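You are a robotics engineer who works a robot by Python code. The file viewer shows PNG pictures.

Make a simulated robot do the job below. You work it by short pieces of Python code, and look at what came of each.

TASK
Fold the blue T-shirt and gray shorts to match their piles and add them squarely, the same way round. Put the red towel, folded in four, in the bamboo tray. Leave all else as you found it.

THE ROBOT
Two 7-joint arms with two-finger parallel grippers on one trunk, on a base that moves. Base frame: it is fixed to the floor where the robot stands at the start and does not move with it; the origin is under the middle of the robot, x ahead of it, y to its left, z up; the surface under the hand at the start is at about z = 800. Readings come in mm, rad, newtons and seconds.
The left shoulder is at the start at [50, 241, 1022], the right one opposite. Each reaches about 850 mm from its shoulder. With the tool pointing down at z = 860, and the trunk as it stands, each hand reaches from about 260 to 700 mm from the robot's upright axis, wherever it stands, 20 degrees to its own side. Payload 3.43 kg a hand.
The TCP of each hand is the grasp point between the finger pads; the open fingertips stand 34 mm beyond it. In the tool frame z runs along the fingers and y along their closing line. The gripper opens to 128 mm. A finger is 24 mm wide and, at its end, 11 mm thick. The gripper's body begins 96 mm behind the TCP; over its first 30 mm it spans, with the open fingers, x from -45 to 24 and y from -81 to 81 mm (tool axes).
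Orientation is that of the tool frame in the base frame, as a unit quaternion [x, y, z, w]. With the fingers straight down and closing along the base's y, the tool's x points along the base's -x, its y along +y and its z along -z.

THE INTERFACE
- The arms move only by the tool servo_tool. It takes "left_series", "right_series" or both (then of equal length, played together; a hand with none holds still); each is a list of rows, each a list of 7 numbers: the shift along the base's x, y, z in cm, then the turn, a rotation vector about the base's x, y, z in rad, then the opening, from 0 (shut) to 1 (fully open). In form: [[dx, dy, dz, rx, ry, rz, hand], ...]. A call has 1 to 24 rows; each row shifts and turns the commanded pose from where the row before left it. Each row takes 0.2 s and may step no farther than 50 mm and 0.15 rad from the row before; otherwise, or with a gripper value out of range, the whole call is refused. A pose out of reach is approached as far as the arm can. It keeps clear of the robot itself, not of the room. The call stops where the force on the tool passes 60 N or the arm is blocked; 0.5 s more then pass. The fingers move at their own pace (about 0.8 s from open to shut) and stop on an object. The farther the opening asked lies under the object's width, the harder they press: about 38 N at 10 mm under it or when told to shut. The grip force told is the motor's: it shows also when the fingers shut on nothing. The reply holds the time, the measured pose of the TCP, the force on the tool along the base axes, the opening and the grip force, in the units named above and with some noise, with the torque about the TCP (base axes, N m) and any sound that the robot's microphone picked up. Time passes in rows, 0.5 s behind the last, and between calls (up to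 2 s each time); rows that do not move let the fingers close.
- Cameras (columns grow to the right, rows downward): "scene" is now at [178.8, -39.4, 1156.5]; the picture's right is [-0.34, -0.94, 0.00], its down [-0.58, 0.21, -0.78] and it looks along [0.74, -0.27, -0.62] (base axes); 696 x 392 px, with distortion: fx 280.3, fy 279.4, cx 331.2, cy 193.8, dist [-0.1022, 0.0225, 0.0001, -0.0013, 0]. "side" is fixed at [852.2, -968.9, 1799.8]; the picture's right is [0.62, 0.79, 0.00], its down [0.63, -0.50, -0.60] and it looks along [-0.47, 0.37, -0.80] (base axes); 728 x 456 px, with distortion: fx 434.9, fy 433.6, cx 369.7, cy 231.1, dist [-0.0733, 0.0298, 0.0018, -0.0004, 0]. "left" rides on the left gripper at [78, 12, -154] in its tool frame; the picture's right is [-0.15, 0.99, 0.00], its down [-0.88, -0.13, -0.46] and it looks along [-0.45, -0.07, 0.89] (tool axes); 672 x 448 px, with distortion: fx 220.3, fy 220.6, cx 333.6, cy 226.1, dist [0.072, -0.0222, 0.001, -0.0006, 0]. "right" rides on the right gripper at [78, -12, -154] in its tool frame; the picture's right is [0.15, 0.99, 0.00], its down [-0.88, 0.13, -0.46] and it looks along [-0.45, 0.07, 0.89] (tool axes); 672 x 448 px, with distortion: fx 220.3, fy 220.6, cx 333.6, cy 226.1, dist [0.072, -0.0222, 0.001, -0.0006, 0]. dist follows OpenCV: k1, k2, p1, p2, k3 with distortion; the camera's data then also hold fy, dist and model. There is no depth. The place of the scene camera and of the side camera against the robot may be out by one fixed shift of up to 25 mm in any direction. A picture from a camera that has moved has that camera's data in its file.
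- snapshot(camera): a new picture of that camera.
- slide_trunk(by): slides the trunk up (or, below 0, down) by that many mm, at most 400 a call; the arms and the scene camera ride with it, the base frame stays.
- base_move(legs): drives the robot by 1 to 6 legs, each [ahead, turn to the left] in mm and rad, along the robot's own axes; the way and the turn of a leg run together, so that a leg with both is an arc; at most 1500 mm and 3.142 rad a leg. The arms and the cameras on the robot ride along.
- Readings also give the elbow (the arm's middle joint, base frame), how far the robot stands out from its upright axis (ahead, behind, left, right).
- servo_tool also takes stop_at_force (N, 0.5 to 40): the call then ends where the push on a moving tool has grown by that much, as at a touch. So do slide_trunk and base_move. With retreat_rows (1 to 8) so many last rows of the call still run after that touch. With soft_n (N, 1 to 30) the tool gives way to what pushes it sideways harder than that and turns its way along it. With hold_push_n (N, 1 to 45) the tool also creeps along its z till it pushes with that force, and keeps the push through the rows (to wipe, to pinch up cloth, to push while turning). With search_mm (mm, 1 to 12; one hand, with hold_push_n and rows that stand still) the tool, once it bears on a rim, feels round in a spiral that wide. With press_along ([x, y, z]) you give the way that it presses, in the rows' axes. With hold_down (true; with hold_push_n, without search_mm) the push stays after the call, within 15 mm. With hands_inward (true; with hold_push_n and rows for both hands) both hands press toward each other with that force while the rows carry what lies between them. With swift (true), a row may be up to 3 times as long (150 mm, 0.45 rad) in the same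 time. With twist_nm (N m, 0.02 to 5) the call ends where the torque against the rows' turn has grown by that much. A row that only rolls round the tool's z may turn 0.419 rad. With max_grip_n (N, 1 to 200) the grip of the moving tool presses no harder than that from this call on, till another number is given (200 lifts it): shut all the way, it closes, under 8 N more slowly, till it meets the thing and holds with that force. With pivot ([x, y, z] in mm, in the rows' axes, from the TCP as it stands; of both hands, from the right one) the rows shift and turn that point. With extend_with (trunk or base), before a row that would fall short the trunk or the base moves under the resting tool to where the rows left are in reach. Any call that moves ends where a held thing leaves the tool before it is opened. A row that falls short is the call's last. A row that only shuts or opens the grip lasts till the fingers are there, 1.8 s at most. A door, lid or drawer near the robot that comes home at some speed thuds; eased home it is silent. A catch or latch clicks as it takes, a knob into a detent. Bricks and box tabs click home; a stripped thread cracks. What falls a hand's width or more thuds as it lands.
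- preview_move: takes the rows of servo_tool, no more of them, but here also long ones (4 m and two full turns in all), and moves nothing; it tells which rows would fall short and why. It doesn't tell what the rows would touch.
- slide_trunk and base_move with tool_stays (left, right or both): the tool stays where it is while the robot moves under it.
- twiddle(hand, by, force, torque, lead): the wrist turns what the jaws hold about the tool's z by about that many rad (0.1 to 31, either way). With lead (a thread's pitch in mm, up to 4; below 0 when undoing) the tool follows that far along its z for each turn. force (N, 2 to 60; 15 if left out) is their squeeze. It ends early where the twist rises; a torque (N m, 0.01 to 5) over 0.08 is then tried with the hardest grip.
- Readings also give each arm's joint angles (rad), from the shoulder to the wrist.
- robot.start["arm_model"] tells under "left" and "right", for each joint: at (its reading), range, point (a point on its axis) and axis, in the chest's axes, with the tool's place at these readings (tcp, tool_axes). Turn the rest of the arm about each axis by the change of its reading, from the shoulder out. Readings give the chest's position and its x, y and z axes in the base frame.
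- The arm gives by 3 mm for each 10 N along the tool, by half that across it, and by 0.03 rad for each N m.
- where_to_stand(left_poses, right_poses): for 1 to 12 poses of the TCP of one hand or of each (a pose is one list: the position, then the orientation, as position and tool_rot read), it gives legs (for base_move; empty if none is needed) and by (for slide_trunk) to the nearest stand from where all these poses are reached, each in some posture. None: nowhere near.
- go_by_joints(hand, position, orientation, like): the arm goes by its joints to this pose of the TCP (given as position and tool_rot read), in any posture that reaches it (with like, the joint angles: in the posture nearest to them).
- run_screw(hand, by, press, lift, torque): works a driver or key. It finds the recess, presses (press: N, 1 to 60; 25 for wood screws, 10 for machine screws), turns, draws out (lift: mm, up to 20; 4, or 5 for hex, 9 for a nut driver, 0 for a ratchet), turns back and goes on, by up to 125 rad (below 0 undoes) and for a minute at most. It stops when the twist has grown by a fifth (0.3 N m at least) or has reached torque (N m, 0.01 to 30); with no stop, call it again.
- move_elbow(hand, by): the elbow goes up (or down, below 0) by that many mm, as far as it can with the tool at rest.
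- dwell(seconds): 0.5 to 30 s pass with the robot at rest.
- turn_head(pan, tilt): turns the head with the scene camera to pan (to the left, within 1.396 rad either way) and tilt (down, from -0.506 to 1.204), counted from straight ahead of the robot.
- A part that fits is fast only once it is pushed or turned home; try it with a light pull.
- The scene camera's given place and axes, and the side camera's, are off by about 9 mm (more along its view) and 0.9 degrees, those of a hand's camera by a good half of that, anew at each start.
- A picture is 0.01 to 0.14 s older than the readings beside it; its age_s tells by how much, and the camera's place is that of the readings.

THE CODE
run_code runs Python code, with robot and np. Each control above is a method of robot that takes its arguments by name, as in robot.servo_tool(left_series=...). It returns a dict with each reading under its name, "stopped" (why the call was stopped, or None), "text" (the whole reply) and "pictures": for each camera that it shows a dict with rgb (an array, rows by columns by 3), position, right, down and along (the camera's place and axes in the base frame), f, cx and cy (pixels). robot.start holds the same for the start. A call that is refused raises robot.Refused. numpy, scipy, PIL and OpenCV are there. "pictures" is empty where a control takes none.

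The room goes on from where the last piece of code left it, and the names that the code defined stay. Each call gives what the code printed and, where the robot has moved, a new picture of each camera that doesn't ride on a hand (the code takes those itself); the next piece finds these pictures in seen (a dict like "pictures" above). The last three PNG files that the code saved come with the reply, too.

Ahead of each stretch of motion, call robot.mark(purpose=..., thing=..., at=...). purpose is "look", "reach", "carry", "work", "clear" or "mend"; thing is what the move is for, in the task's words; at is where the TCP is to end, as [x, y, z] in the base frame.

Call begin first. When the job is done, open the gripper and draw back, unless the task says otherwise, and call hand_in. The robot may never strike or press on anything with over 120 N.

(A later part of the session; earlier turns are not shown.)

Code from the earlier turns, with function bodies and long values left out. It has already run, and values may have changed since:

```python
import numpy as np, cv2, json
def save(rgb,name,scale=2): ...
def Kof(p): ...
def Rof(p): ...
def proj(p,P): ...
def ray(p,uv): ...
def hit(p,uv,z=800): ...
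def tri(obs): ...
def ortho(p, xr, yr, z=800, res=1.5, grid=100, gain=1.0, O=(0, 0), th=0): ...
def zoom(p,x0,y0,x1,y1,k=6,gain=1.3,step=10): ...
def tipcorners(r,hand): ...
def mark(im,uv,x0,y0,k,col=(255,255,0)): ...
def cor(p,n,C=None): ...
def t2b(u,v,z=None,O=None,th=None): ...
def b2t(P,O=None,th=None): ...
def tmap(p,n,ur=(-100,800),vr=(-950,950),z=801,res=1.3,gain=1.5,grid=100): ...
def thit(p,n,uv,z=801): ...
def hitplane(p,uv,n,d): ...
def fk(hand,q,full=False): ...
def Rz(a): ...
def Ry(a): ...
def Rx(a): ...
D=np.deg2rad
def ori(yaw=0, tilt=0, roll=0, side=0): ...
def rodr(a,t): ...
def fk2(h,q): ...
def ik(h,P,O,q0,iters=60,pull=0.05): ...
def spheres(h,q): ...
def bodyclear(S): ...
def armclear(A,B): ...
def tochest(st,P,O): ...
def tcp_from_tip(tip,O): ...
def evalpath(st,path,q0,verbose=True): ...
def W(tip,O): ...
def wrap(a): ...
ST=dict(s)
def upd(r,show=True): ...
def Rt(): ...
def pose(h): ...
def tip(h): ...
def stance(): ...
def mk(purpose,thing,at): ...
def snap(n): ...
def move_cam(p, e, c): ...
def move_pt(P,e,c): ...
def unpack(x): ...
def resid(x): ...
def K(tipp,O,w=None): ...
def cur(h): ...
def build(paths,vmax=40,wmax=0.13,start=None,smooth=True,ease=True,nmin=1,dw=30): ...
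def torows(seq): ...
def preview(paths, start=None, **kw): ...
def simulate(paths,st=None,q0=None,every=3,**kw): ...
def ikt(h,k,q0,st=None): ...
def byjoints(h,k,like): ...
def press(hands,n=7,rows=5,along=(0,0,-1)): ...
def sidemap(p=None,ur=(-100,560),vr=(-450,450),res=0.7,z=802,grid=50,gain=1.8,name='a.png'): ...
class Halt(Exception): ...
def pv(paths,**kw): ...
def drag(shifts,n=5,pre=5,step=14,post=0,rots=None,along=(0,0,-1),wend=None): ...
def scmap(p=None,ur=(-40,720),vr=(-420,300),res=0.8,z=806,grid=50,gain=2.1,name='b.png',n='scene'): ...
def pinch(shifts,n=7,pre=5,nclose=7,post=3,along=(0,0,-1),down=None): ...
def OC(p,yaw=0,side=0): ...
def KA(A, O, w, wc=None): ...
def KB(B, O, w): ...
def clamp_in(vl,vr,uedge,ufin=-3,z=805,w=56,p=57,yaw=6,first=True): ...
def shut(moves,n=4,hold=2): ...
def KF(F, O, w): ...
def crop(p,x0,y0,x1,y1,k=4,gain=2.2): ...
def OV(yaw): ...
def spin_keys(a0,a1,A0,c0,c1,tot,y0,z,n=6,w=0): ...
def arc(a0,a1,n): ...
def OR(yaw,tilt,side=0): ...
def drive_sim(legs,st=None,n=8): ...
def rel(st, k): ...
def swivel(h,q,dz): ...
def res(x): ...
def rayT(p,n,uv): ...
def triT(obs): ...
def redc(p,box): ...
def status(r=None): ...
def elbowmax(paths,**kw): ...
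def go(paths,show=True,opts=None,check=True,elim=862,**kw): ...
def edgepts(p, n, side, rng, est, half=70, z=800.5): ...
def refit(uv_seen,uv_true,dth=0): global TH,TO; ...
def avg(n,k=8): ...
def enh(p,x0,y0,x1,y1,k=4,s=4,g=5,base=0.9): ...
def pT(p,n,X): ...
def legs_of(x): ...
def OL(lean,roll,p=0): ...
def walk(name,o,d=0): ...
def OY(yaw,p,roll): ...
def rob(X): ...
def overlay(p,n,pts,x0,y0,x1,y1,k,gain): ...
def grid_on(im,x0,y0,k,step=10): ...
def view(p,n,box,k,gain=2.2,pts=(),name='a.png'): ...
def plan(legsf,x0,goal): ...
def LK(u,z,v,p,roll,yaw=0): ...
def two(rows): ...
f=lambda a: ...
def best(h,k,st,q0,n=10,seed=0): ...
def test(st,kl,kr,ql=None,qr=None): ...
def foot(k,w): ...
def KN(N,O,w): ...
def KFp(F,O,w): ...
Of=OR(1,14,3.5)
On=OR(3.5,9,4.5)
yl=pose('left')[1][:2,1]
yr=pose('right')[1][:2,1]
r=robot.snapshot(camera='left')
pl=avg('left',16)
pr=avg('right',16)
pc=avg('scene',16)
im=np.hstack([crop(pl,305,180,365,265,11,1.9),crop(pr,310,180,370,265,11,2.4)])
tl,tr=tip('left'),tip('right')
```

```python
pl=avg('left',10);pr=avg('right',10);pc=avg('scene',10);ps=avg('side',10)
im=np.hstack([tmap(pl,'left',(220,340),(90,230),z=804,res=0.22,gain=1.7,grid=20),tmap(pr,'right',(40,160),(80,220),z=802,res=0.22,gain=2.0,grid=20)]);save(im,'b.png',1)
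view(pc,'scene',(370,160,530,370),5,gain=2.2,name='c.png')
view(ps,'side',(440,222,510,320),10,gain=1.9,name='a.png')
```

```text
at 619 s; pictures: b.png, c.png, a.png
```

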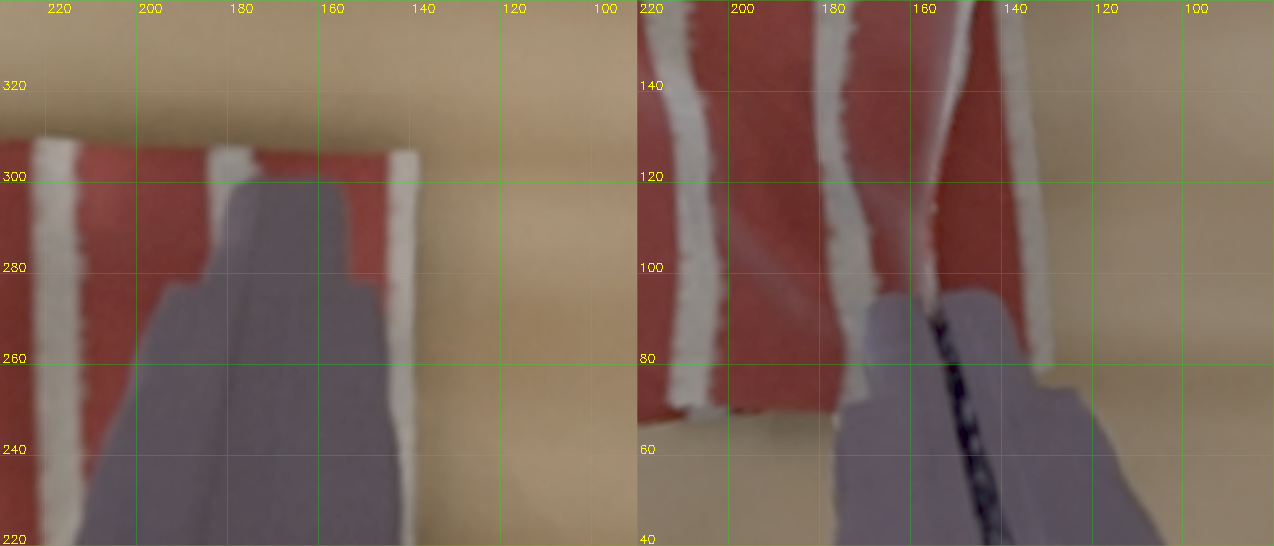

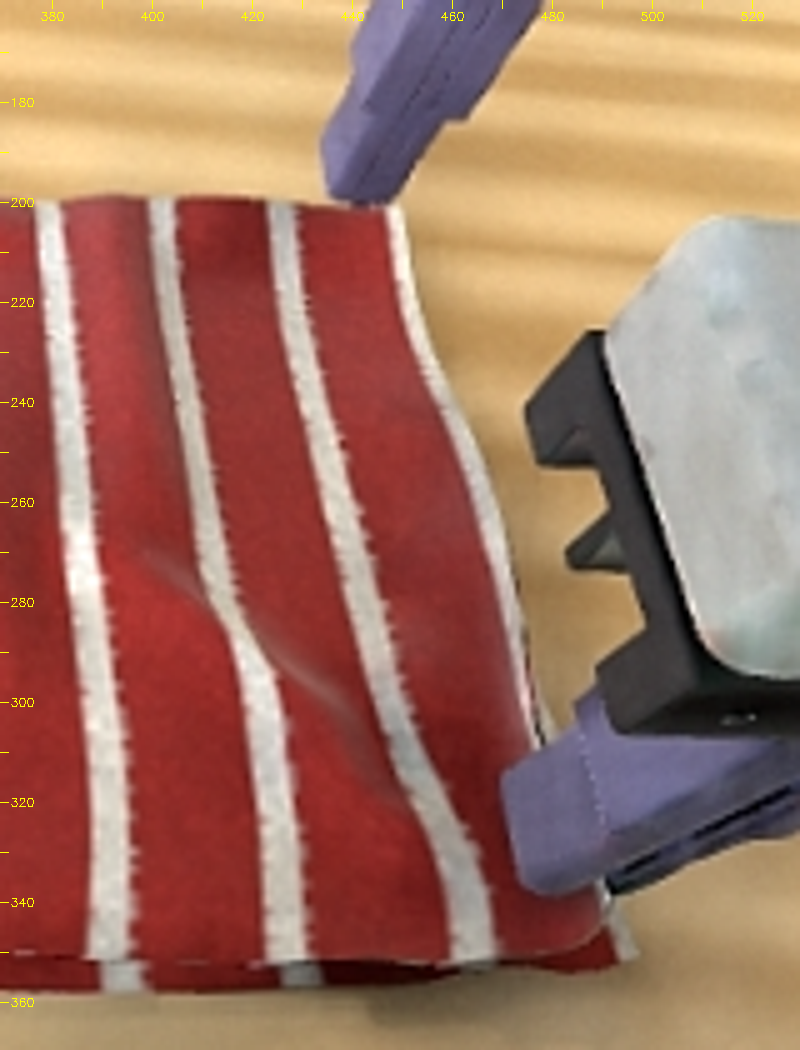

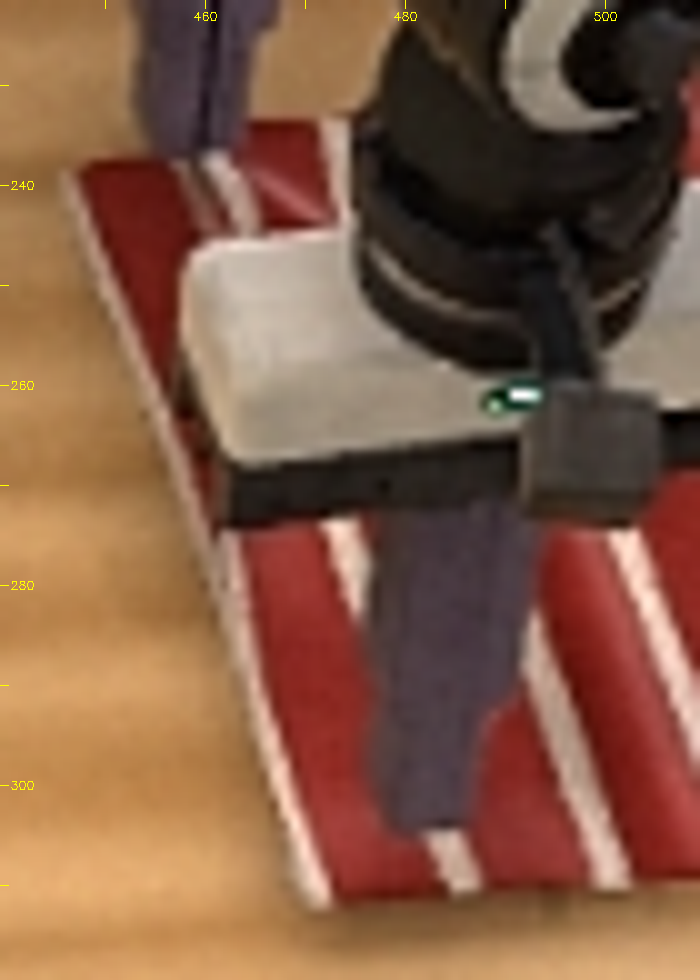

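```python
Of=OR(1,11,3.8);On=OR(3.5,5,4)
mk('mend','red towel',(190,150,840))
paths={'left':[K((293,156,832),OR(1,12,3),30),KN((291,180,820),Of,58),KN((291,180,812),Of,58)],
       'right':[K((90,139,811),OR(3.5,6,1),0),KN((92,160,812),OR(3.5,5,3),46),KN((94,172,811),On,58)]}
simulate(paths,every=4,vmax=14,dw=20)
go(paths,vmax=14,dw=20)
pl=avg('left',10);pr=avg('right',10)
im=np.hstack([tmap(pl,'left',(220,340),(90,230),z=804,res=0.22,gain=1.7,grid=20),tmap(pr,'right',(40,160),(80,220),z=803,res=0.22,gain=2.0,grid=20)]);save(im,'b.png',1)
```

```text
0 l e=0/0.00 q=[ 1.9 -0.1 -1.8  1.1  1.7 -1.5 -1.8] el=[ 138.  438. 1106.] body=68 | r e=0/0.00 q=[ 2.   0.7 -1.6  2.3 -1.4  1.4  1.4] el=[  -9. -151. 1113.] body=107 arms=37
4 l e=0/0.00 q=[ 1.8 -0.2 -1.7  1.   1.7 -1.6 -1.8] el=[ 135.  421. 1090.] body=62 | r e=0/0.00 q=[ 1.9  0.8 -1.7  2.3 -1.4  1.4  1.3] el=[ -13. -161. 1097.] body=124 arms=32
7 l e=0/0.00 q=[ 1.8 -0.2 -1.7  0.9  1.6 -1.6 -1.8] el=[ 136.  415. 1075.] body=61 | r e=0/0.00 q=[ 1.9  0.8 -1.7  2.3 -1.4  1.4  1.3] el=[ -14. -164. 1091.] body=131 arms=22
rows 7
l tip [291.5 151.4 810.3] z [ 0.19  0.06 -0.98] F [-1.6 -0.3  0.9] w 57.7 g 0.1 q [ 1.83 -0.22 -1.8   0.96  1.73 -1.5  -1.84] el [ 134.  415. 1090.]
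r tip [ 95.9 143.3 809.2] z [ 0.08  0.07 -0.99] F [-2.1  0.8  0.8] w 58.4 g 0.0 q [ 1.88  0.76 -1.68  2.26 -1.39  1.42  1.28] el [ -14. -164. 1090.]
stance [-224.3  311.9   -8.1 1017.8] t 620.6 stopped None []
at 621 s; pictures: scene, side, b.png
```

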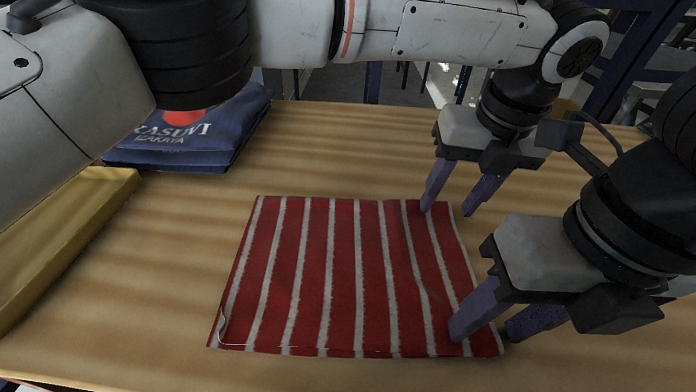

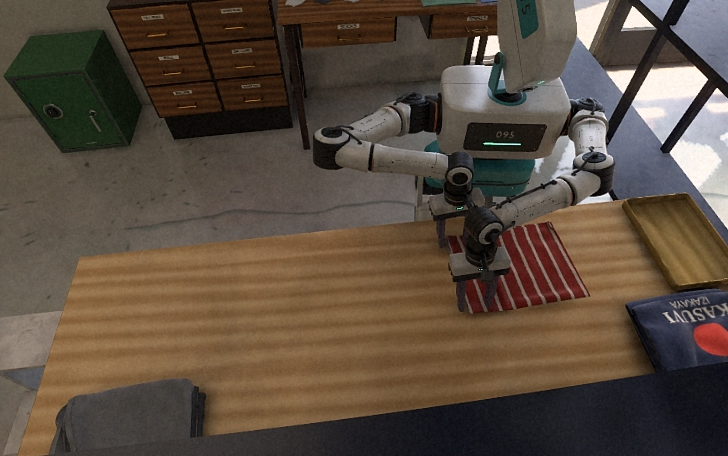

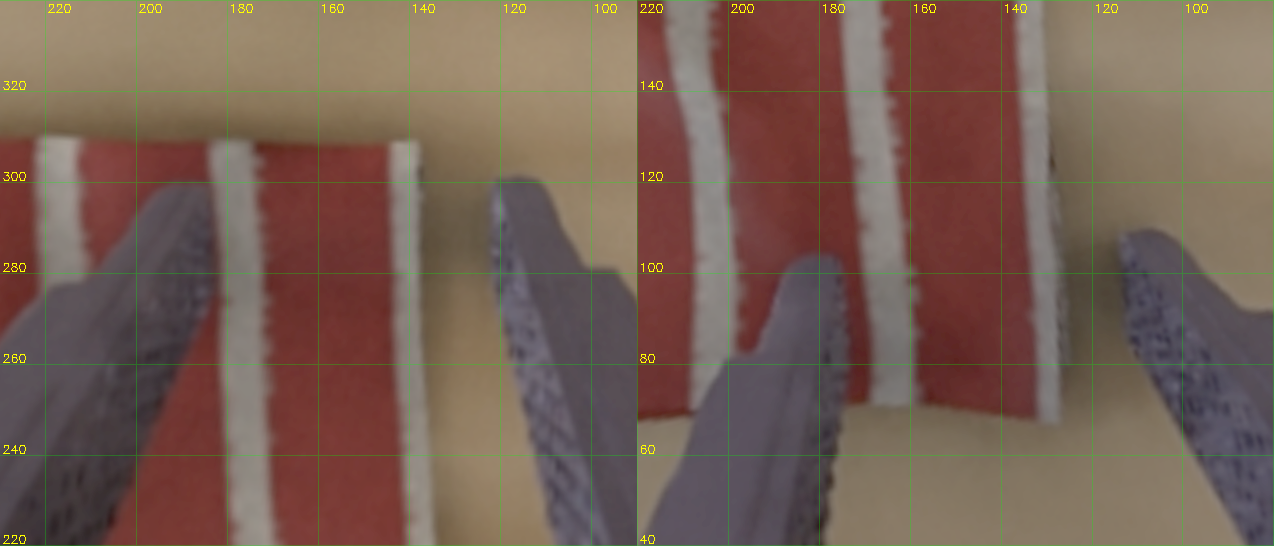

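```python
yl=pose('left')[1][:2,1];yr=pose('right')[1][:2,1]
mk('work','red towel',(190,172,838))
pinch({'left':tuple(-25*yl),'right':tuple(-25*yr)},n=9,pre=5,nclose=10,post=3,down={'left':(0,0,-5),'right':(-2,0,-5.5)})
pl=avg('left',8);pr=avg('right',8);pc=avg('scene',10)
im=np.hstack([crop(pl,260,150,410,280,5,1.7),crop(pr,260,150,410,280,5,2.0)]);save(im,'b.png',1)
view(pc,'scene',(370,170,530,370),5,gain=2.2,name='c.png')
```

```text
l tip [290.5 174.4 803.5] z [ 0.19  0.06 -0.98] F [-1.2 -3.9  9.3] w 4.5 g 27.9 q [ 1.83 -0.12 -1.79  1.09  1.71 -1.49 -1.8 ] el [ 146.  442. 1090.]
r tip [ 91.8 168.  803. ] z [ 0.08  0.07 -0.99] F [-0.5 -2.6  6.5] w 3.8 g 15.6 q [ 1.87  0.67 -1.67  2.26 -1.4   1.41  1.37] el [   7. -145. 1091.]
stance [-224.3  311.9   -8.1 1017.7] t 624.5 stopped None []
at 625 s; pictures: scene, side, b.png, c.png
```

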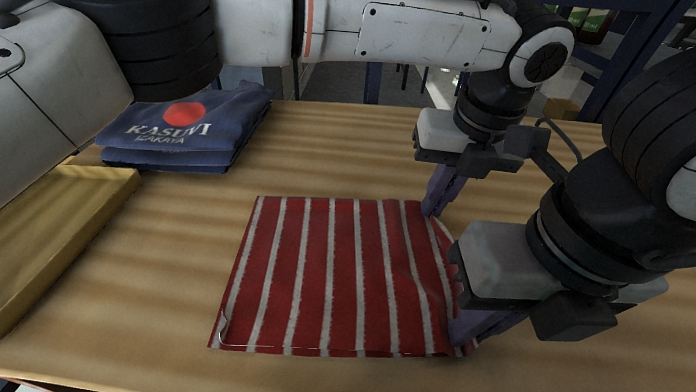

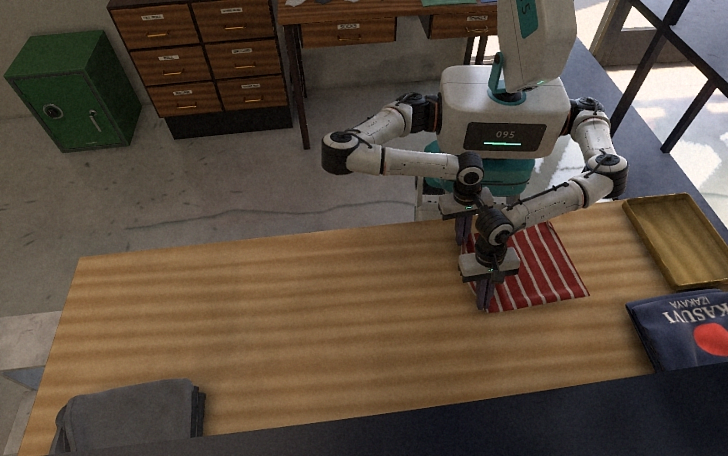

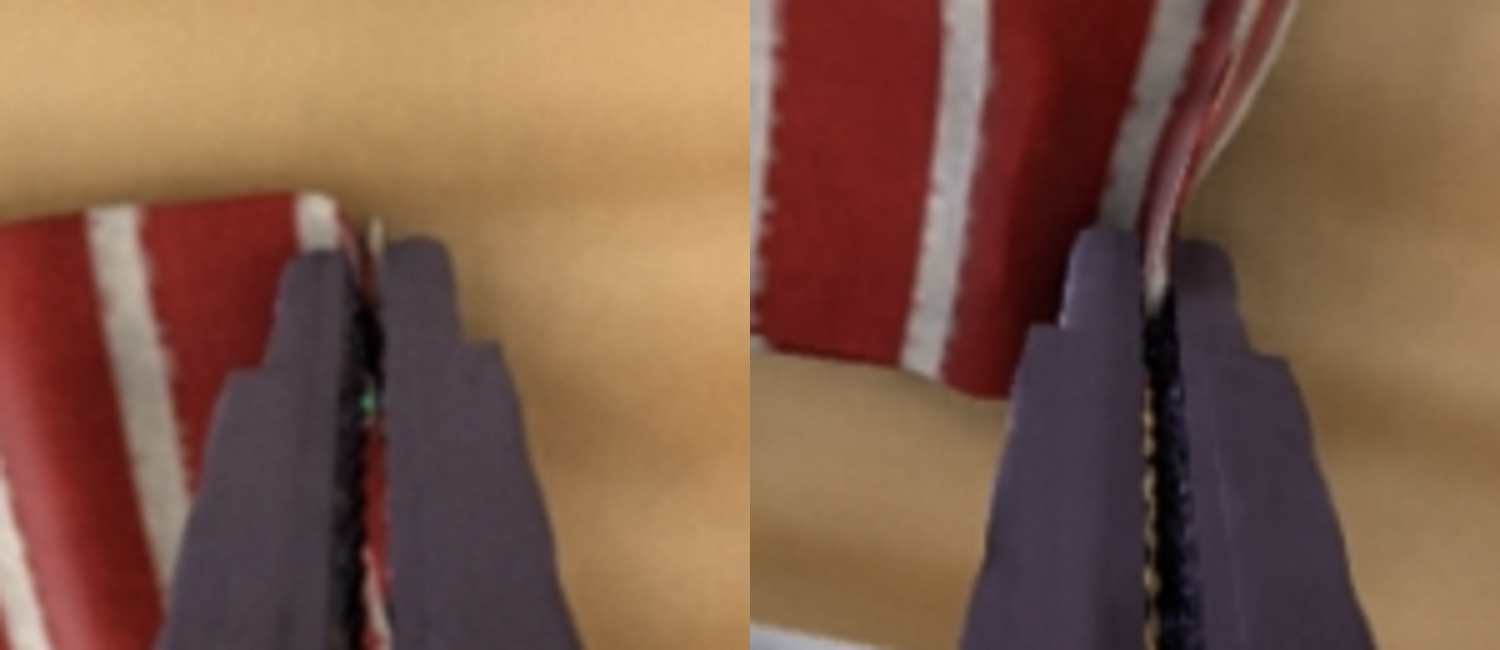

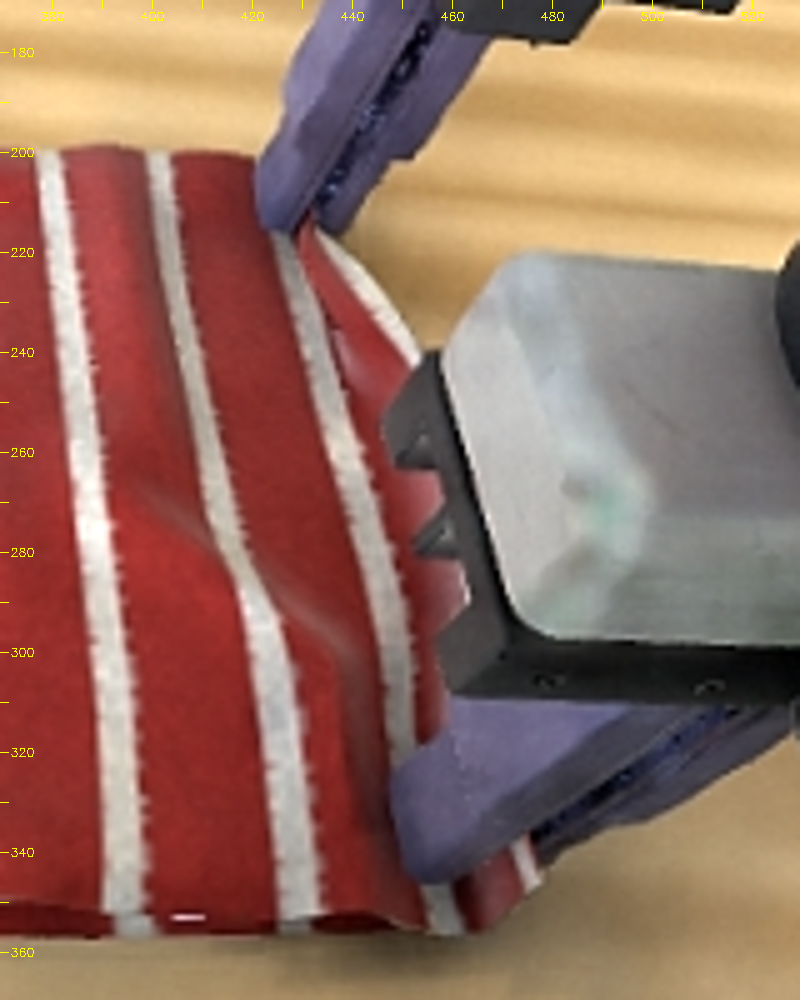

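```python
keys=[(186,850,3),(236,903,2),(300,922,3),(362,894,5),(398,846,7)]
paths={'left':[],'right':[]}
for v_,z,sd in keys:
    t=(v_-171)/248
    paths['left'].append(K((290.5-11.5*t,v_+3+t,z),OR(1+t,9,sd),0));paths['right'].append(K((92-12*t,v_-3-t,z),OR(3.5-t,6,sd),0))
mk('work','red towel',(180,398,880))
pv(paths,vmax=28)
go(paths,vmax=28)
pl=avg('left',8);pr=avg('right',8);pc=avg('scene',10);ps=avg('side',10)
sidemap(ps,ur=(0,400),vr=(200,550),res=0.4,name='a.png')
im=np.hstack([tmap(pl,'left',(180,340),(280,500),z=804,res=0.3,gain=1.7,grid=20),tmap(pr,'right',(20,180),(280,500),z=804,res=0.3,gain=2.0,grid=20)]);save(im,'b.png',1)
```

```text
13 every row is in reach
rows 13
l tip [281.  403.1 841.6] z [ 0.16  0.13 -0.98] F [-1.1 -0.7  0.6] w 4.2 g 26.7 q [ 1.96  0.55 -1.79  1.73  1.71 -1.59 -1.84] el [ 135.  649. 1118.]
r tip [ 81.  394.9 842.5] z [ 0.1   0.12 -0.99] F [0.1 0.3 1. ] w 3.5 g 15.0 q [ 2.   -0.06 -1.6   1.82 -1.28  1.31  1.68] el [  74.   64. 1146.]
stance [-224.3  311.9   -8.1 1017.7] t 627.6 stopped None []
at 628 s; pictures: scene, side, a.png, b.png
```

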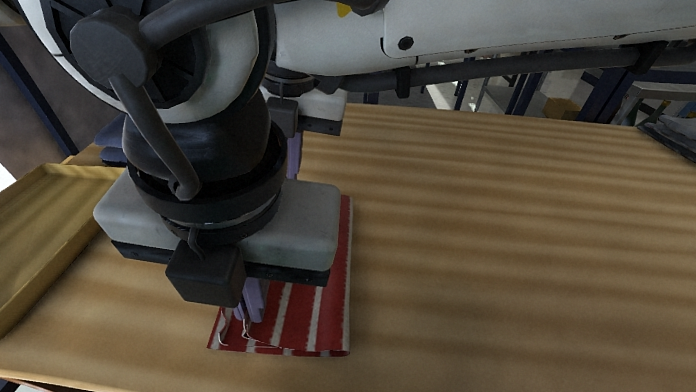

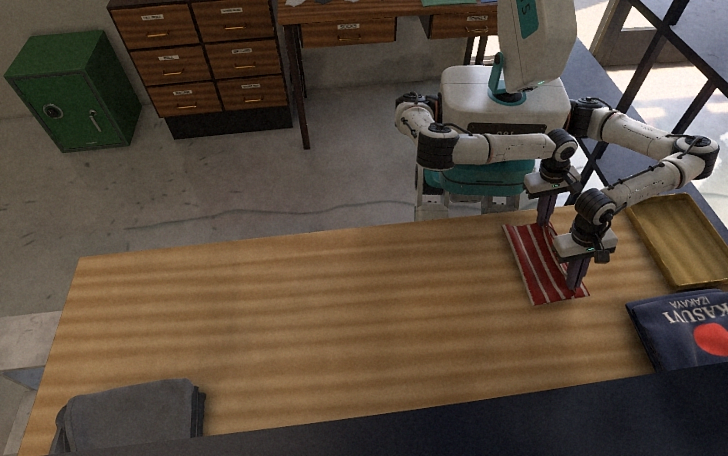

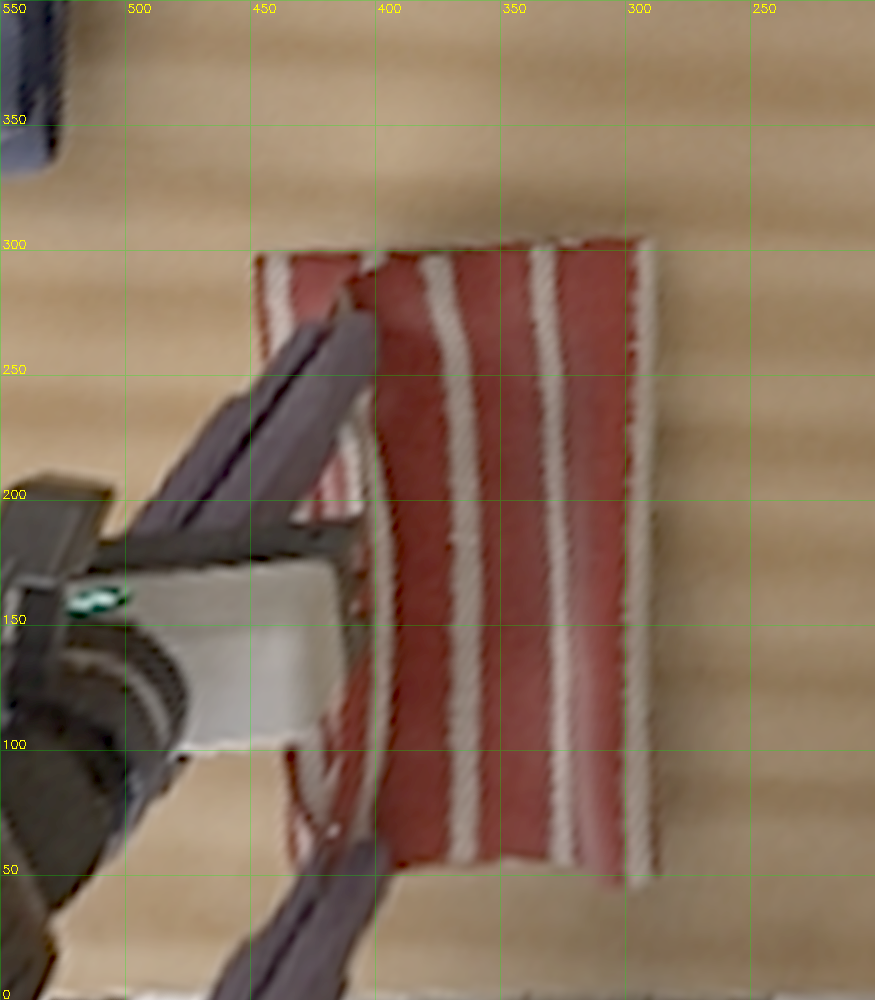

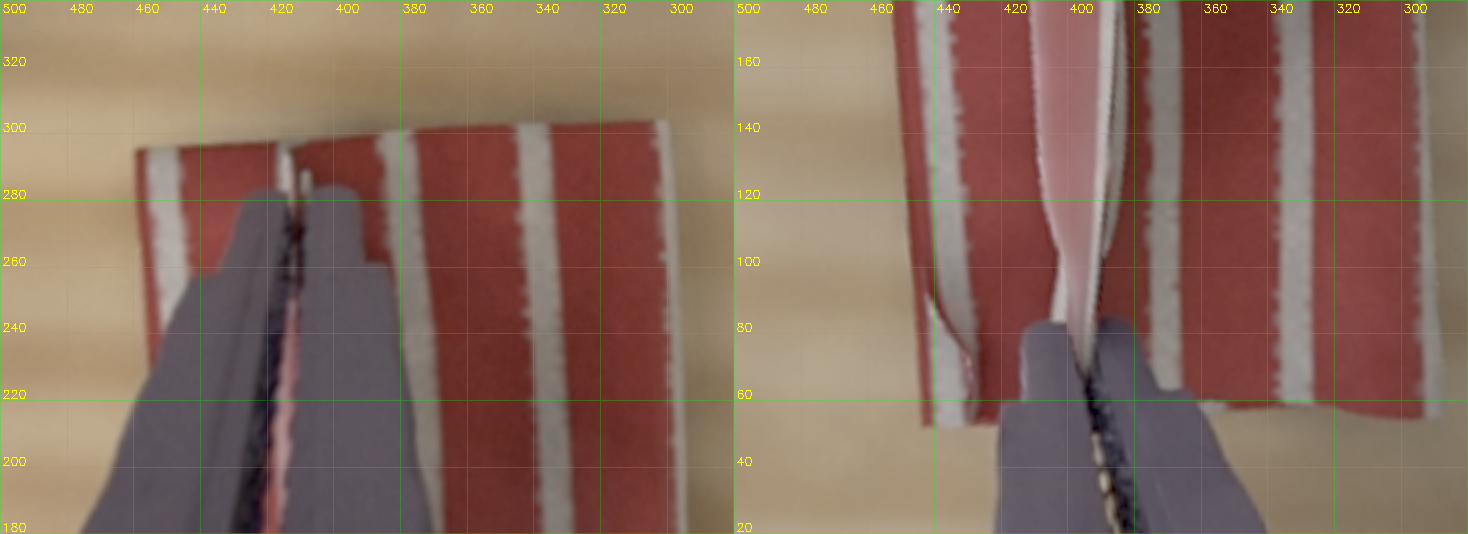

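```python
mk('work','red towel',(180,416,847))
paths={'left':[K((279.5,413,826),OR(2,9,0),0),K((279,421,814),OR(2,9,-6),0)],'right':[K((80,404,826),OR(2.5,6,6),0),K((79,411,813),OR(2.5,6,4),0)]}
p2={'left':[KFp((279,421,815),OR(2,9,-4),34),KFp((279,438,815),OR(2,9,0),38),KFp((279,443,850),OR(2,9,3),40)],
    'right':[KFp((79,411,813),OR(2.5,6,4),34),KFp((79,426,813.5),OR(2.5,6,8),36),KFp((79,428,850),OR(2.5,6,11),36)]}
pv({h:paths[h]+p2[h] for h in paths},vmax=16,dw=16)
go(paths,vmax=16,show=False)
mk('clear','red towel',(180,450,884))
go(p2,vmax=16,dw=16)
pl=avg('left',8);pr=avg('right',8);pc=avg('scene',10);ps=avg('side',10)
sidemap(ps,ur=(0,400),vr=(200,550),res=0.4,name='a.png')
im=np.hstack([tmap(pl,'left',(180,340),(280,500),z=808,res=0.3,gain=1.7,grid=20),tmap(pr,'right',(20,180),(280,500),z=808,res=0.3,gain=2.0,grid=20)]);save(im,'b.png',1)
```

```text
9 every row is in reach
rows 7
l tip [277.8 462.5 851.6] z [ 0.15  0.06 -0.99] F [-1.3 -0.1 -0.3] w 40.9 g 0.1 q [ 1.98  0.79 -1.77  1.84  1.71 -1.58 -1.95] el [ 103.  716. 1106.]
r tip [ 78.6 446.2 853.7] z [ 0.1   0.2  -0.98] F [-0.6  0.4 -1.3] w 34.6 g 0.2 q [ 1.99 -0.16 -1.56  1.71 -1.29  1.28  1.7 ] el [  73.   95. 1142.]
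stance [-224.3  311.9   -8.1 1017.6] t 632.8 stopped None []
at 633 s; pictures: scene, side, a.png, b.png
```

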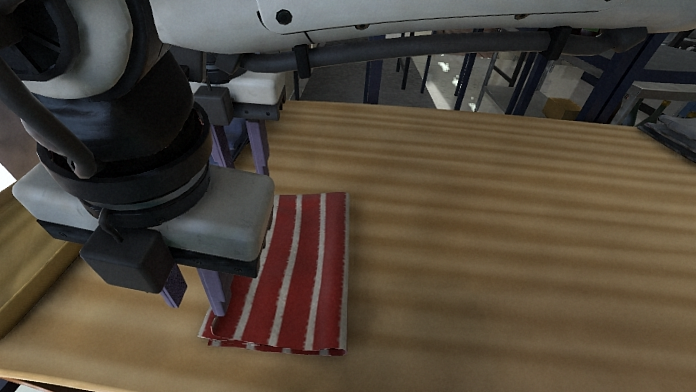

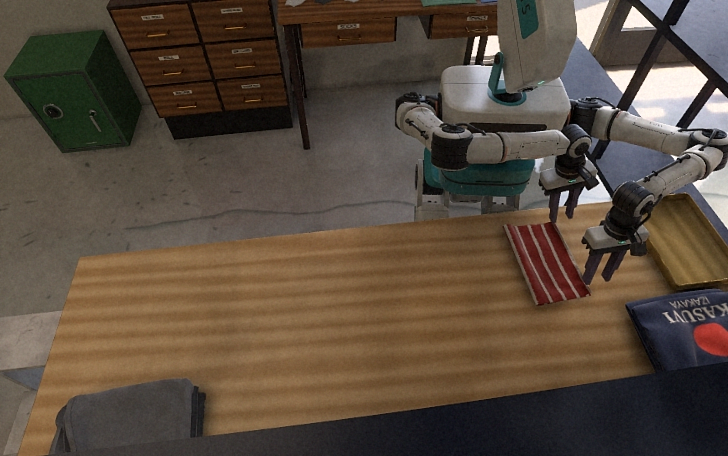

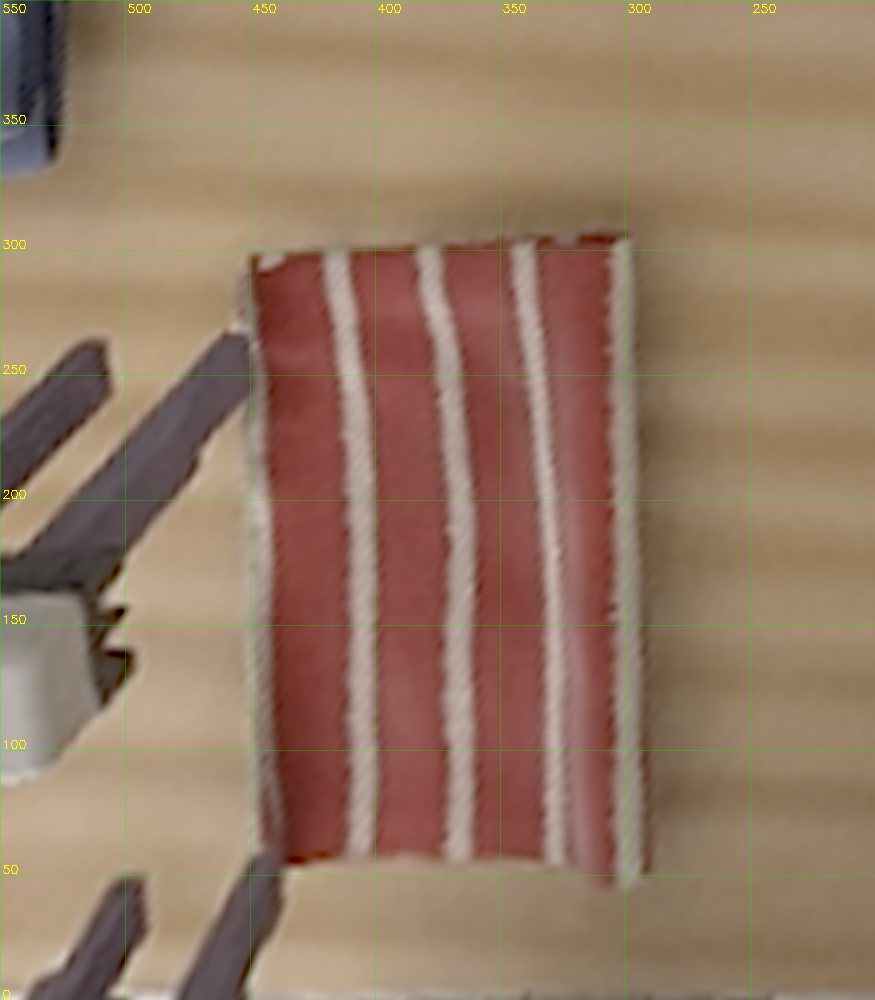

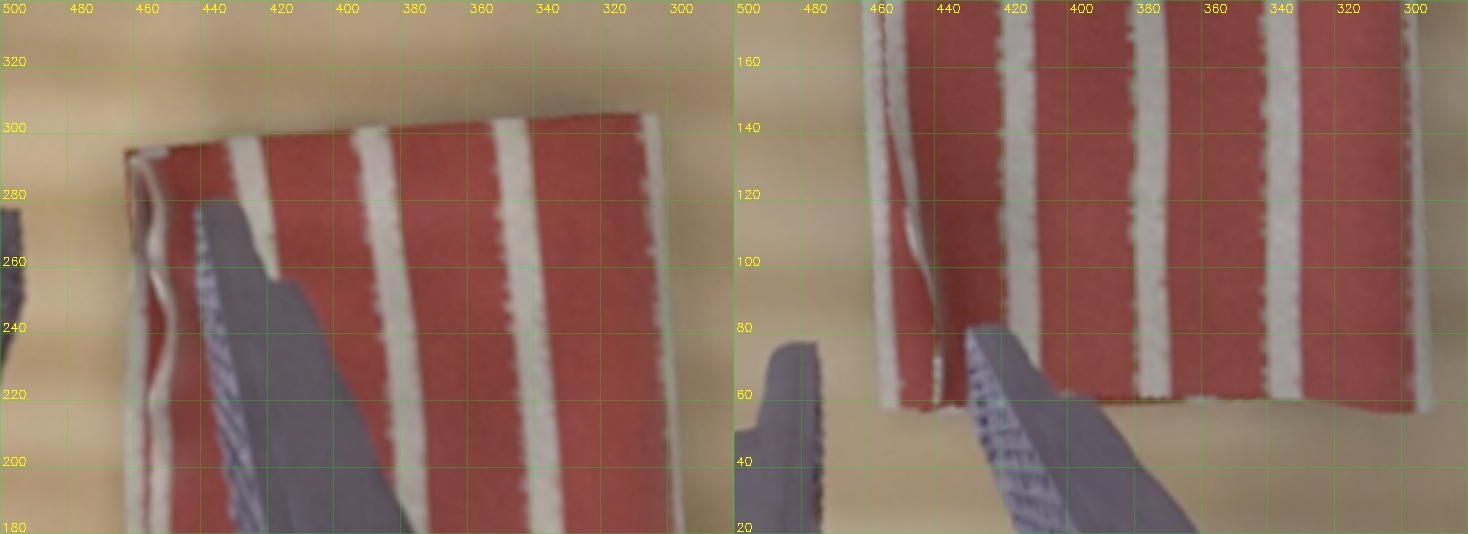

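```python
qL=np.array([1.8,0.3,-1.8,1.0,1.5,-1.6,-1.3]);qR=np.array([1.6,0.1,-1.5,1.1,-1.6,1.1,-0.2])
for st in[(-215,400,22,1018),(-215,420,27,1018),(-215,440,30,1018)]:
    for ll,lr in((0,20),(6,26),(10,30)):
        print(ll,lr,end=' ');test(st,K((252,843,815),OL(ll,0,0)),K((252,726,815),OL(lr,0,0)),qL,qR)
print('pick')
st=stance()
for ll,lr in((0,20),(6,26)):
    test(st,K((280,441,805),Rz(D(4))@OL(ll,0,-6)),K((288,324,805),Rz(D(4))@OL(lr,0,-6)),qL,qR)
```

```text
0 20 (-215, 400, 22, 1018) L q=[ 1.7  0.5 -1.6  1.   1.7 -1.6 -1.4] el=[ -47.  865. 1060.] body=153 | R q=[ 1.7 -0.  -1.6  1.  -1.4  1.3 -0.1] el=[ 195.  339. 1049.] body=89 arms 36
6 26 (-215, 400, 22, 1018) L q=[ 1.8  0.5 -1.7  1.1  1.6 -1.6 -1.4] el=[ -45.  862. 1067.] body=151 | R q=[ 1.6  0.1 -1.5  1.2 -1.5  1.2 -0.1] el=[ 209.  311. 1037.] body=103 arms 34
10 30 (-215, 400, 22, 1018) L q=[ 1.8  0.5 -1.7  1.1  1.6 -1.6 -1.3] el=[ -42.  858. 1071.] body=150 | R q=[ 1.6  0.1 -1.5  1.3 -1.5  1.1 -0.1] el=[ 216.  293. 1028.] body=111 arms 33
0 20 (-215, 420, 27, 1018) L q=[ 1.7  0.3 -1.6  0.9  1.7 -1.7 -1.5] el=[ -47.  859. 1059.] body=132 | R q=[ 1.7  0.2 -1.6  1.3 -1.5  1.3 -0. ] el=[ 229.  335. 1050.] body=117 arms 36
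6 26 (-215, 420, 27, 1018) L q=[ 1.7  0.3 -1.7  1.   1.6 -1.6 -1.4] el=[ -45.  856. 1066.] body=130 | R q=[ 1.6  0.3 -1.5  1.4 -1.5  1.2  0. ] el=[ 239.  308. 1037.] body=129 arms 34
10 30 (-215, 420, 27, 1018) L q=[ 1.7  0.3 -1.7  1.   1.6 -1.6 -1.3] el=[ -43.  852. 1069.] body=128 | R q=[ 1.6  0.3 -1.5  1.5 -1.6  1.1  0. ] el=[ 243.  291. 1027.] body=136 arms 33
0 20 (-215, 440, 30, 1018) L q=[ 1.7  0.2 -1.6  0.8  1.7 -1.7 -1.4] el=[ -47.  860. 1058.] body=118 | R q=[ 1.7  0.3 -1.6  1.4 -1.5  1.3  0.1] el=[ 248.  334. 1050.] body=136 arms 36
6 26 (-215, 440, 30, 1018) L q=[ 1.7  0.2 -1.7  0.9  1.6 -1.6 -1.4] el=[ -45.  856. 1065.] body=116 | R q=[ 1.6  0.4 -1.5  1.5 -1.6  1.2  0.1] el=[ 255.  308. 1036.] body=147 arms 34
10 30 (-215, 440, 30, 1018) L q=[ 1.7  0.2 -1.7  0.9  1.6 -1.6 -1.3] el=[ -43.  852. 1068.] body=113 | R q=[ 1.6  0.5 -1.5  1.6 -1.6  1.1  0.1] el=[ 257.  291. 1025.] body=153 arms 33
pick
(np.float64(-224.32907115695727), np.float64(311.93029384624975), np.float64(-8.121140879761814), 1017.6) L q=[ 1.8  0.7 -1.7  1.6  1.8 -1.6 -0.5] el=[ 131.  686. 1067.] body=174 | R q=[ 1.6  0.  -1.6  1.  -1.2  1.5 -0.8] el=[  99.   32. 1041.] body=98 arms 36
(np.float64(-224.32907115695727), np.float64(311.93029384624975), np.float64(-8.121140879761814), 1017.6) L q=[ 1.8  0.6 -1.8  1.5  1.8 -1.7 -0.5] el=[ 140.  663. 1079.] body=164 | R q=[ 1.6  0.1 -1.5  1.  -1.2  1.4 -0.8] el=[  96.    9. 1027.] body=108 arms 35
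at 633 s; pictures: none, as the robot has not moved
```

```python
def unrel(st,k):
    R=Rz(D(st[2])).T;p=R@np.r_[k[0][:2]-np.array(st[:2]),0];return K((p[0],p[1],k[0][2]),R@k[1],k[2])
for F in[(-225,370,23,1018),(-235,365,24,1018),(-225,365,26,1018)]:
    for ll,lr,p_ in((2,22,0),(2,22,8),(6,26,5)):
        print(ll,lr,p_,end=' ');test(F,K((252,843,815),OL(ll,0,p_)),K((252,726,815),OL(lr,0,p_)),qL,qR)
F=(-228,368,24,1018)
kl,kr=unrel(F,K((252,843,815),OL(2,0,5))),unrel(F,K((252,726,815),OL(22,0,5)))
print(kl[0].round(),kr[0].round())
for leg in([250,-12],[250,-14],[240,-15]):
    tr_=drive_sim([[-leg[0],-D(leg[1])]],st=F,n=4)
    print(leg,[(np.round([t[0],t[1],np.degrees(t[2])]).tolist(),rel((t[0],t[1],np.degrees(t[2])),kl)[0][:2].round().tolist(),rel((t[0],t[1],np.degrees(t[2])),kr)[0][:2].round().tolist()) for t in tr_[::2]])
```

```text
2 22 0 (-225, 370, 23, 1018) L q=[ 1.7  0.4 -1.6  0.8  1.6 -1.7 -1.5] el=[ -47.  821. 1057.] body=144 | R q=[ 1.7 -0.1 -1.5  0.9 -1.5  1.3 -0.2] el=[ 176.  335. 1043.] body=80 arms 36
2 22 8 (-225, 370, 23, 1018) L q=[ 1.7  0.6 -1.6  1.1  1.6 -1.5 -1.4] el=[ -84.  856. 1052.] body=163 | R q=[ 1.7 -0.1 -1.6  1.  -1.6  1.2 -0.1] el=[ 180.  327. 1050.] body=84 arms 36
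6 26 5 (-225, 370, 23, 1018) L q=[ 1.7  0.5 -1.6  1.1  1.6 -1.6 -1.4] el=[ -70.  843. 1059.] body=156 | R q=[ 1.6 -0.  -1.6  1.1 -1.6  1.2 -0.1] el=[ 190.  310. 1041.] body=92 arms 34
2 22 0 (-235, 365, 24, 1018) L q=[ 1.7  0.3 -1.6  0.7  1.6 -1.7 -1.6] el=[ -45.  796. 1054.] body=133 | R q=[ 1.6 -0.1 -1.5  0.8 -1.4  1.3 -0.2] el=[ 166.  338. 1042.] body=79 arms 36
2 22 8 (-235, 365, 24, 1018) L q=[ 1.7  0.5 -1.6  1.   1.6 -1.5 -1.5] el=[ -85.  839. 1051.] body=155 | R q=[ 1.7 -0.1 -1.6  1.  -1.6  1.2 -0.1] el=[ 171.  328. 1049.] body=84 arms 36
6 26 5 (-235, 365, 24, 1018) L q=[ 1.7  0.4 -1.6  1.   1.6 -1.6 -1.5] el=[ -71.  825. 1056.] body=148 | R q=[ 1.6 -0.  -1.5  1.  -1.6  1.2 -0.1] el=[ 182.  312. 1040.] body=93 arms 34
2 22 0 (-225, 365, 26, 1018) L q=[ 1.7  0.3 -1.6  0.7  1.6 -1.7 -1.6] el=[ -45.  796. 1054.] body=130 | R q=[ 1.7 -0.  -1.5  0.9 -1.5  1.3 -0.1] el=[ 190.  332. 1043.] body=90 arms 36
2 22 8 (-225, 365, 26, 1018) L q=[ 1.7  0.5 -1.6  1.   1.6 -1.5 -1.5] el=[ -85.  838. 1051.] body=152 | R q=[ 1.7 -0.  -1.6  1.1 -1.6  1.2 -0. ] el=[ 193.  326. 1051.] body=92 arms 36
6 26 5 (-225, 365, 26, 1018) L q=[ 1.7  0.4 -1.6  1.   1.6 -1.6 -1.5] el=[ -71.  825. 1057.] body=144 | R q=[ 1.6  0.1 -1.6  1.1 -1.6  1.2 -0. ] el=[ 203.  309. 1041.] body=101 arms 34
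[632. 239. 815.] [584. 132. 815.]
[250, -12] [([-228.0, 368.0, 24.0], [252.0, 843.0], [252.0, 726.0]), ([-339.0, 311.0, 30.0], [88.0, 834.0], [101.0, 717.0]), ([-444.0, 243.0, 36.0], [-73.0, 808.0], [-49.0, 693.0])]
[250, -14] [([-228.0, 368.0, 24.0], [252.0, 843.0], [252.0, 726.0]), ([-339.0, 310.0, 31.0], [80.0, 840.0], [94.0, 724.0]), ([-442.0, 240.0, 38.0], [-91.0, 817.0], [-63.0, 703.0])]
[240, -15] [([-228.0, 368.0, 24.0], [252.0, 843.0], [252.0, 726.0]), ([-334.0, 312.0, 32.0], [80.0, 846.0], [95.0, 730.0]), ([-432.0, 243.0, 39.0], [-91.0, 826.0], [-61.0, 713.0])]
at 633 s; pictures: none, as the robot has not moved
```

```python
Y=Rz(D(4))
OLp=Y@OL(2,0,-6);ORp=Y@OL(22,0,-6)
paths={'left':[K((282,468,868),Rz(D(-55))@OL(6,0,-2),50),K((284,455,862),Rz(D(-18))@OL(4,0,-4),58),KN((251,440,840),OLp,62)],
       'right':[K((125,350,880),Rz(D(-60))@OL(14,0,4),46),K((235,305,868),Rz(D(-20))@OL(21,0,-2),56),KN((259,324,844),ORp,62)]}
simulate(paths,every=2)
mk('reach','red towel',(285,382,874))
go(paths)
pl=avg('left',10);pr=avg('right',10)
im=np.hstack([tmap(pl,'left',(200,360),(340,500),z=808,res=0.25,gain=1.7,grid=20),tmap(pr,'right',(200,360),(260,420),z=808,res=0.25,gain=2.0,grid=20)]);save(im,'b.png',1)
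```

```text
0 l e=0/0.00 q=[ 2.   0.8 -1.8  1.8  1.7 -1.6 -1.9] el=[ 102.  716. 1105.] body=182 | r e=0/0.00 q=[ 2.  -0.2 -1.6  1.7 -1.3  1.3  1.7] el=[  74.   95. 1143.] body=56 arms=43
2 l e=0/0.00 q=[ 2.   0.8 -1.8  1.8  1.7 -1.6 -1.8] el=[ 104.  711. 1108.] body=180 | r e=0/0.00 q=[ 2.  -0.1 -1.6  1.8 -1.3  1.3  1.5] el=[  70.   70. 1155.] body=49 arms=53
4 l e=0/0.00 q=[ 2.   0.7 -1.8  1.7  1.8 -1.7 -1.6] el=[ 107.  705. 1113.] body=177 | r e=0/0.00 q=[ 2.1  0.  -1.6  1.8 -1.3  1.4  1.3] el=[  64.   44. 1165.] body=46 arms=65
6 l e=0/0.00 q=[ 2.   0.7 -1.8  1.7  1.8 -1.7 -1.4] el=[ 111.  698. 1115.] body=174 | r e=0/0.00 q=[ 2.   0.1 -1.6  1.9 -1.3  1.4  1. ] el=[  62.   13. 1160.] body=62 arms=71
8 l e=0/0.00 q=[ 2.   0.7 -1.8  1.6  1.8 -1.7 -1.2] el=[ 115.  689. 1116.] body=171 | r e=0/0.00 q=[ 1.9  0.3 -1.6  1.8 -1.4  1.3  0.6] el=[  64.  -32. 1130.] body=111 arms=69
10 l e=0/0.00 q=[ 2.   0.7 -1.8  1.6  1.9 -1.7 -1. ] el=[ 120.  680. 1116.] body=168 | r e=0/0.00 q=[ 1.8  0.3 -1.5  1.7 -1.3  1.3  0.2] el=[  67.  -53. 1099.] body=131 arms=66
12 l e=0/0.00 q=[ 2.   0.6 -1.8  1.5  1.9 -1.7 -0.8] el=[ 124.  675. 1113.] body=166 | r e=0/0.00 q=[ 1.8  0.3 -1.5  1.5 -1.3  1.4 -0.3] el=[  78.  -40. 1075.] body=127 arms=59
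14 l e=0/0.00 q=[ 1.9  0.6 -1.8  1.5  1.9 -1.7 -0.6] el=[ 128.  674. 1104.] body=167 | r e=0/0.00 q=[ 1.7  0.1 -1.5  1.1 -1.2  1.5 -0.7] el=[  94.   12. 1057.] body=106 arms=40
15 l e=0/0.00 q=[ 1.9  0.6 -1.8  1.5  1.9 -1.7 -0.5] el=[ 129.  674. 1100.] body=167 | r e=0/0.00 q=[ 1.7  0.  -1.5  1.  -1.2  1.5 -0.8] el=[  98.   31. 1054.] body=98 arms=34
rows 15
l tip [281.9 442.9 836.7] z [-0.1   0.03 -0.99] F [-0.2 -0.4  0.3] w 61.9 g 0.1 q [ 1.96  0.63 -1.87  1.52  1.95 -1.61 -0.52] el [ 128.  673. 1112.]
r tip [289.1 326.5 840.5] z [-0.13  0.36 -0.92] F [-1.1  0.6  0.6] w 61.6 g 0.0 q [ 1.65  0.02 -1.44  0.94 -1.23  1.54 -0.82] el [  98.   34. 1045.]
stance [-224.3  311.9   -8.1 1018.5] t 636.2 stopped None []
at 636 s; pictures: scene, side, b.png
```

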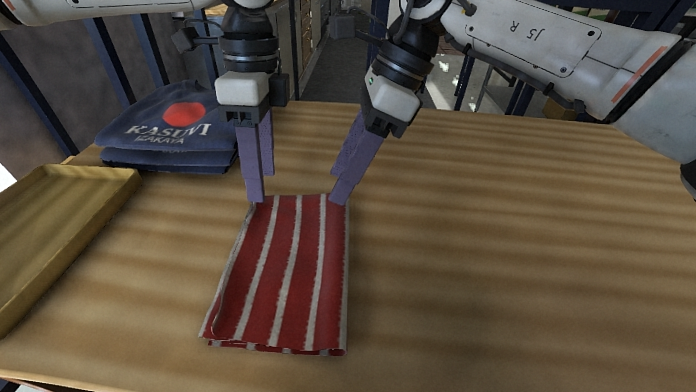

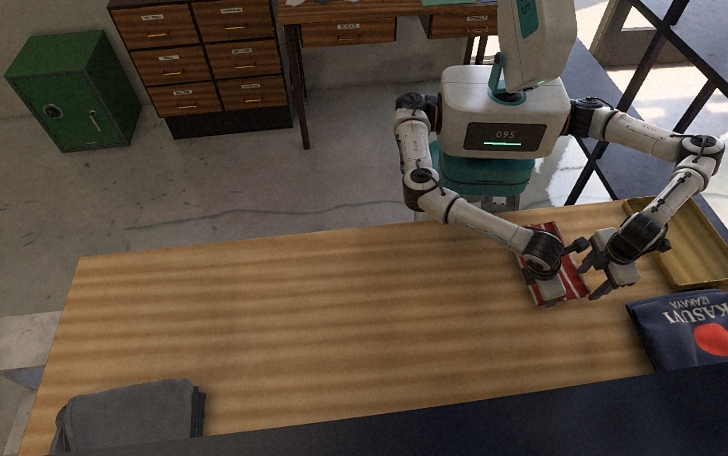

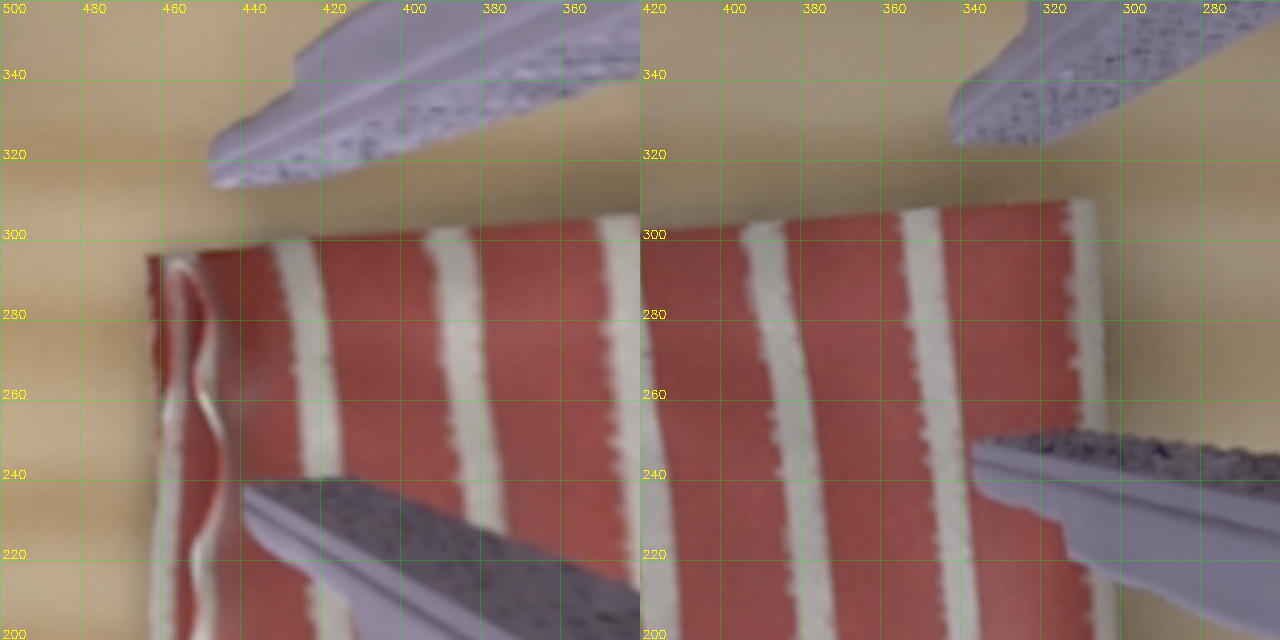

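```python
paths={'left':[KN((252,429,820),OLp,62),KN((252,437,811),OLp,62)],'right':[KN((261,324,825),ORp,62),KN((261,325,815),ORp,62)]}
mk('reach','red towel',(288,382,844))
go(paths,vmax=14,show=False)
yl=pose('left')[1][:2,1];yr=pose('right')[1][:2,1]
mk('work','red towel',(260,382,840))
pinch({'left':tuple(-26*yl),'right':tuple(-26*yr)},n=10,pre=5,nclose=10,post=3)
pl=avg('left',8);pr=avg('right',8);pc=avg('scene',10);ps=avg('side',10)
im=np.hstack([crop(pl,260,150,410,280,5,1.7),crop(pr,260,130,410,260,5,2.0)]);save(im,'b.png',1)
view(pc,'scene',(185,150,385,370),5,gain=2.2,name='c.png')
view(ps,'side',(495,215,615,325),8,gain=1.9,name='a.png')
```

```text
l tip [257.7 435.3 803.7] z [-0.1   0.02 -0.99] F [ 1.4 -1.8 10.2] w 9.1 g 38.2 q [ 1.9   0.68 -1.86  1.65  1.9  -1.54 -0.44] el [ 126.  685. 1096.]
r tip [267.5 326.8 809. ] z [-0.12  0.38 -0.92] F [ 1.9  3.3 10.4] w 9.4 g 35.9 q [ 1.59  0.11 -1.46  1.14 -1.26  1.45 -0.74] el [  95.    6. 1025.]
stance [-224.3  311.9   -8.1 1018.5] t 641.5 stopped None []
at 642 s; pictures: scene, side, b.png, c.png, a.png
```

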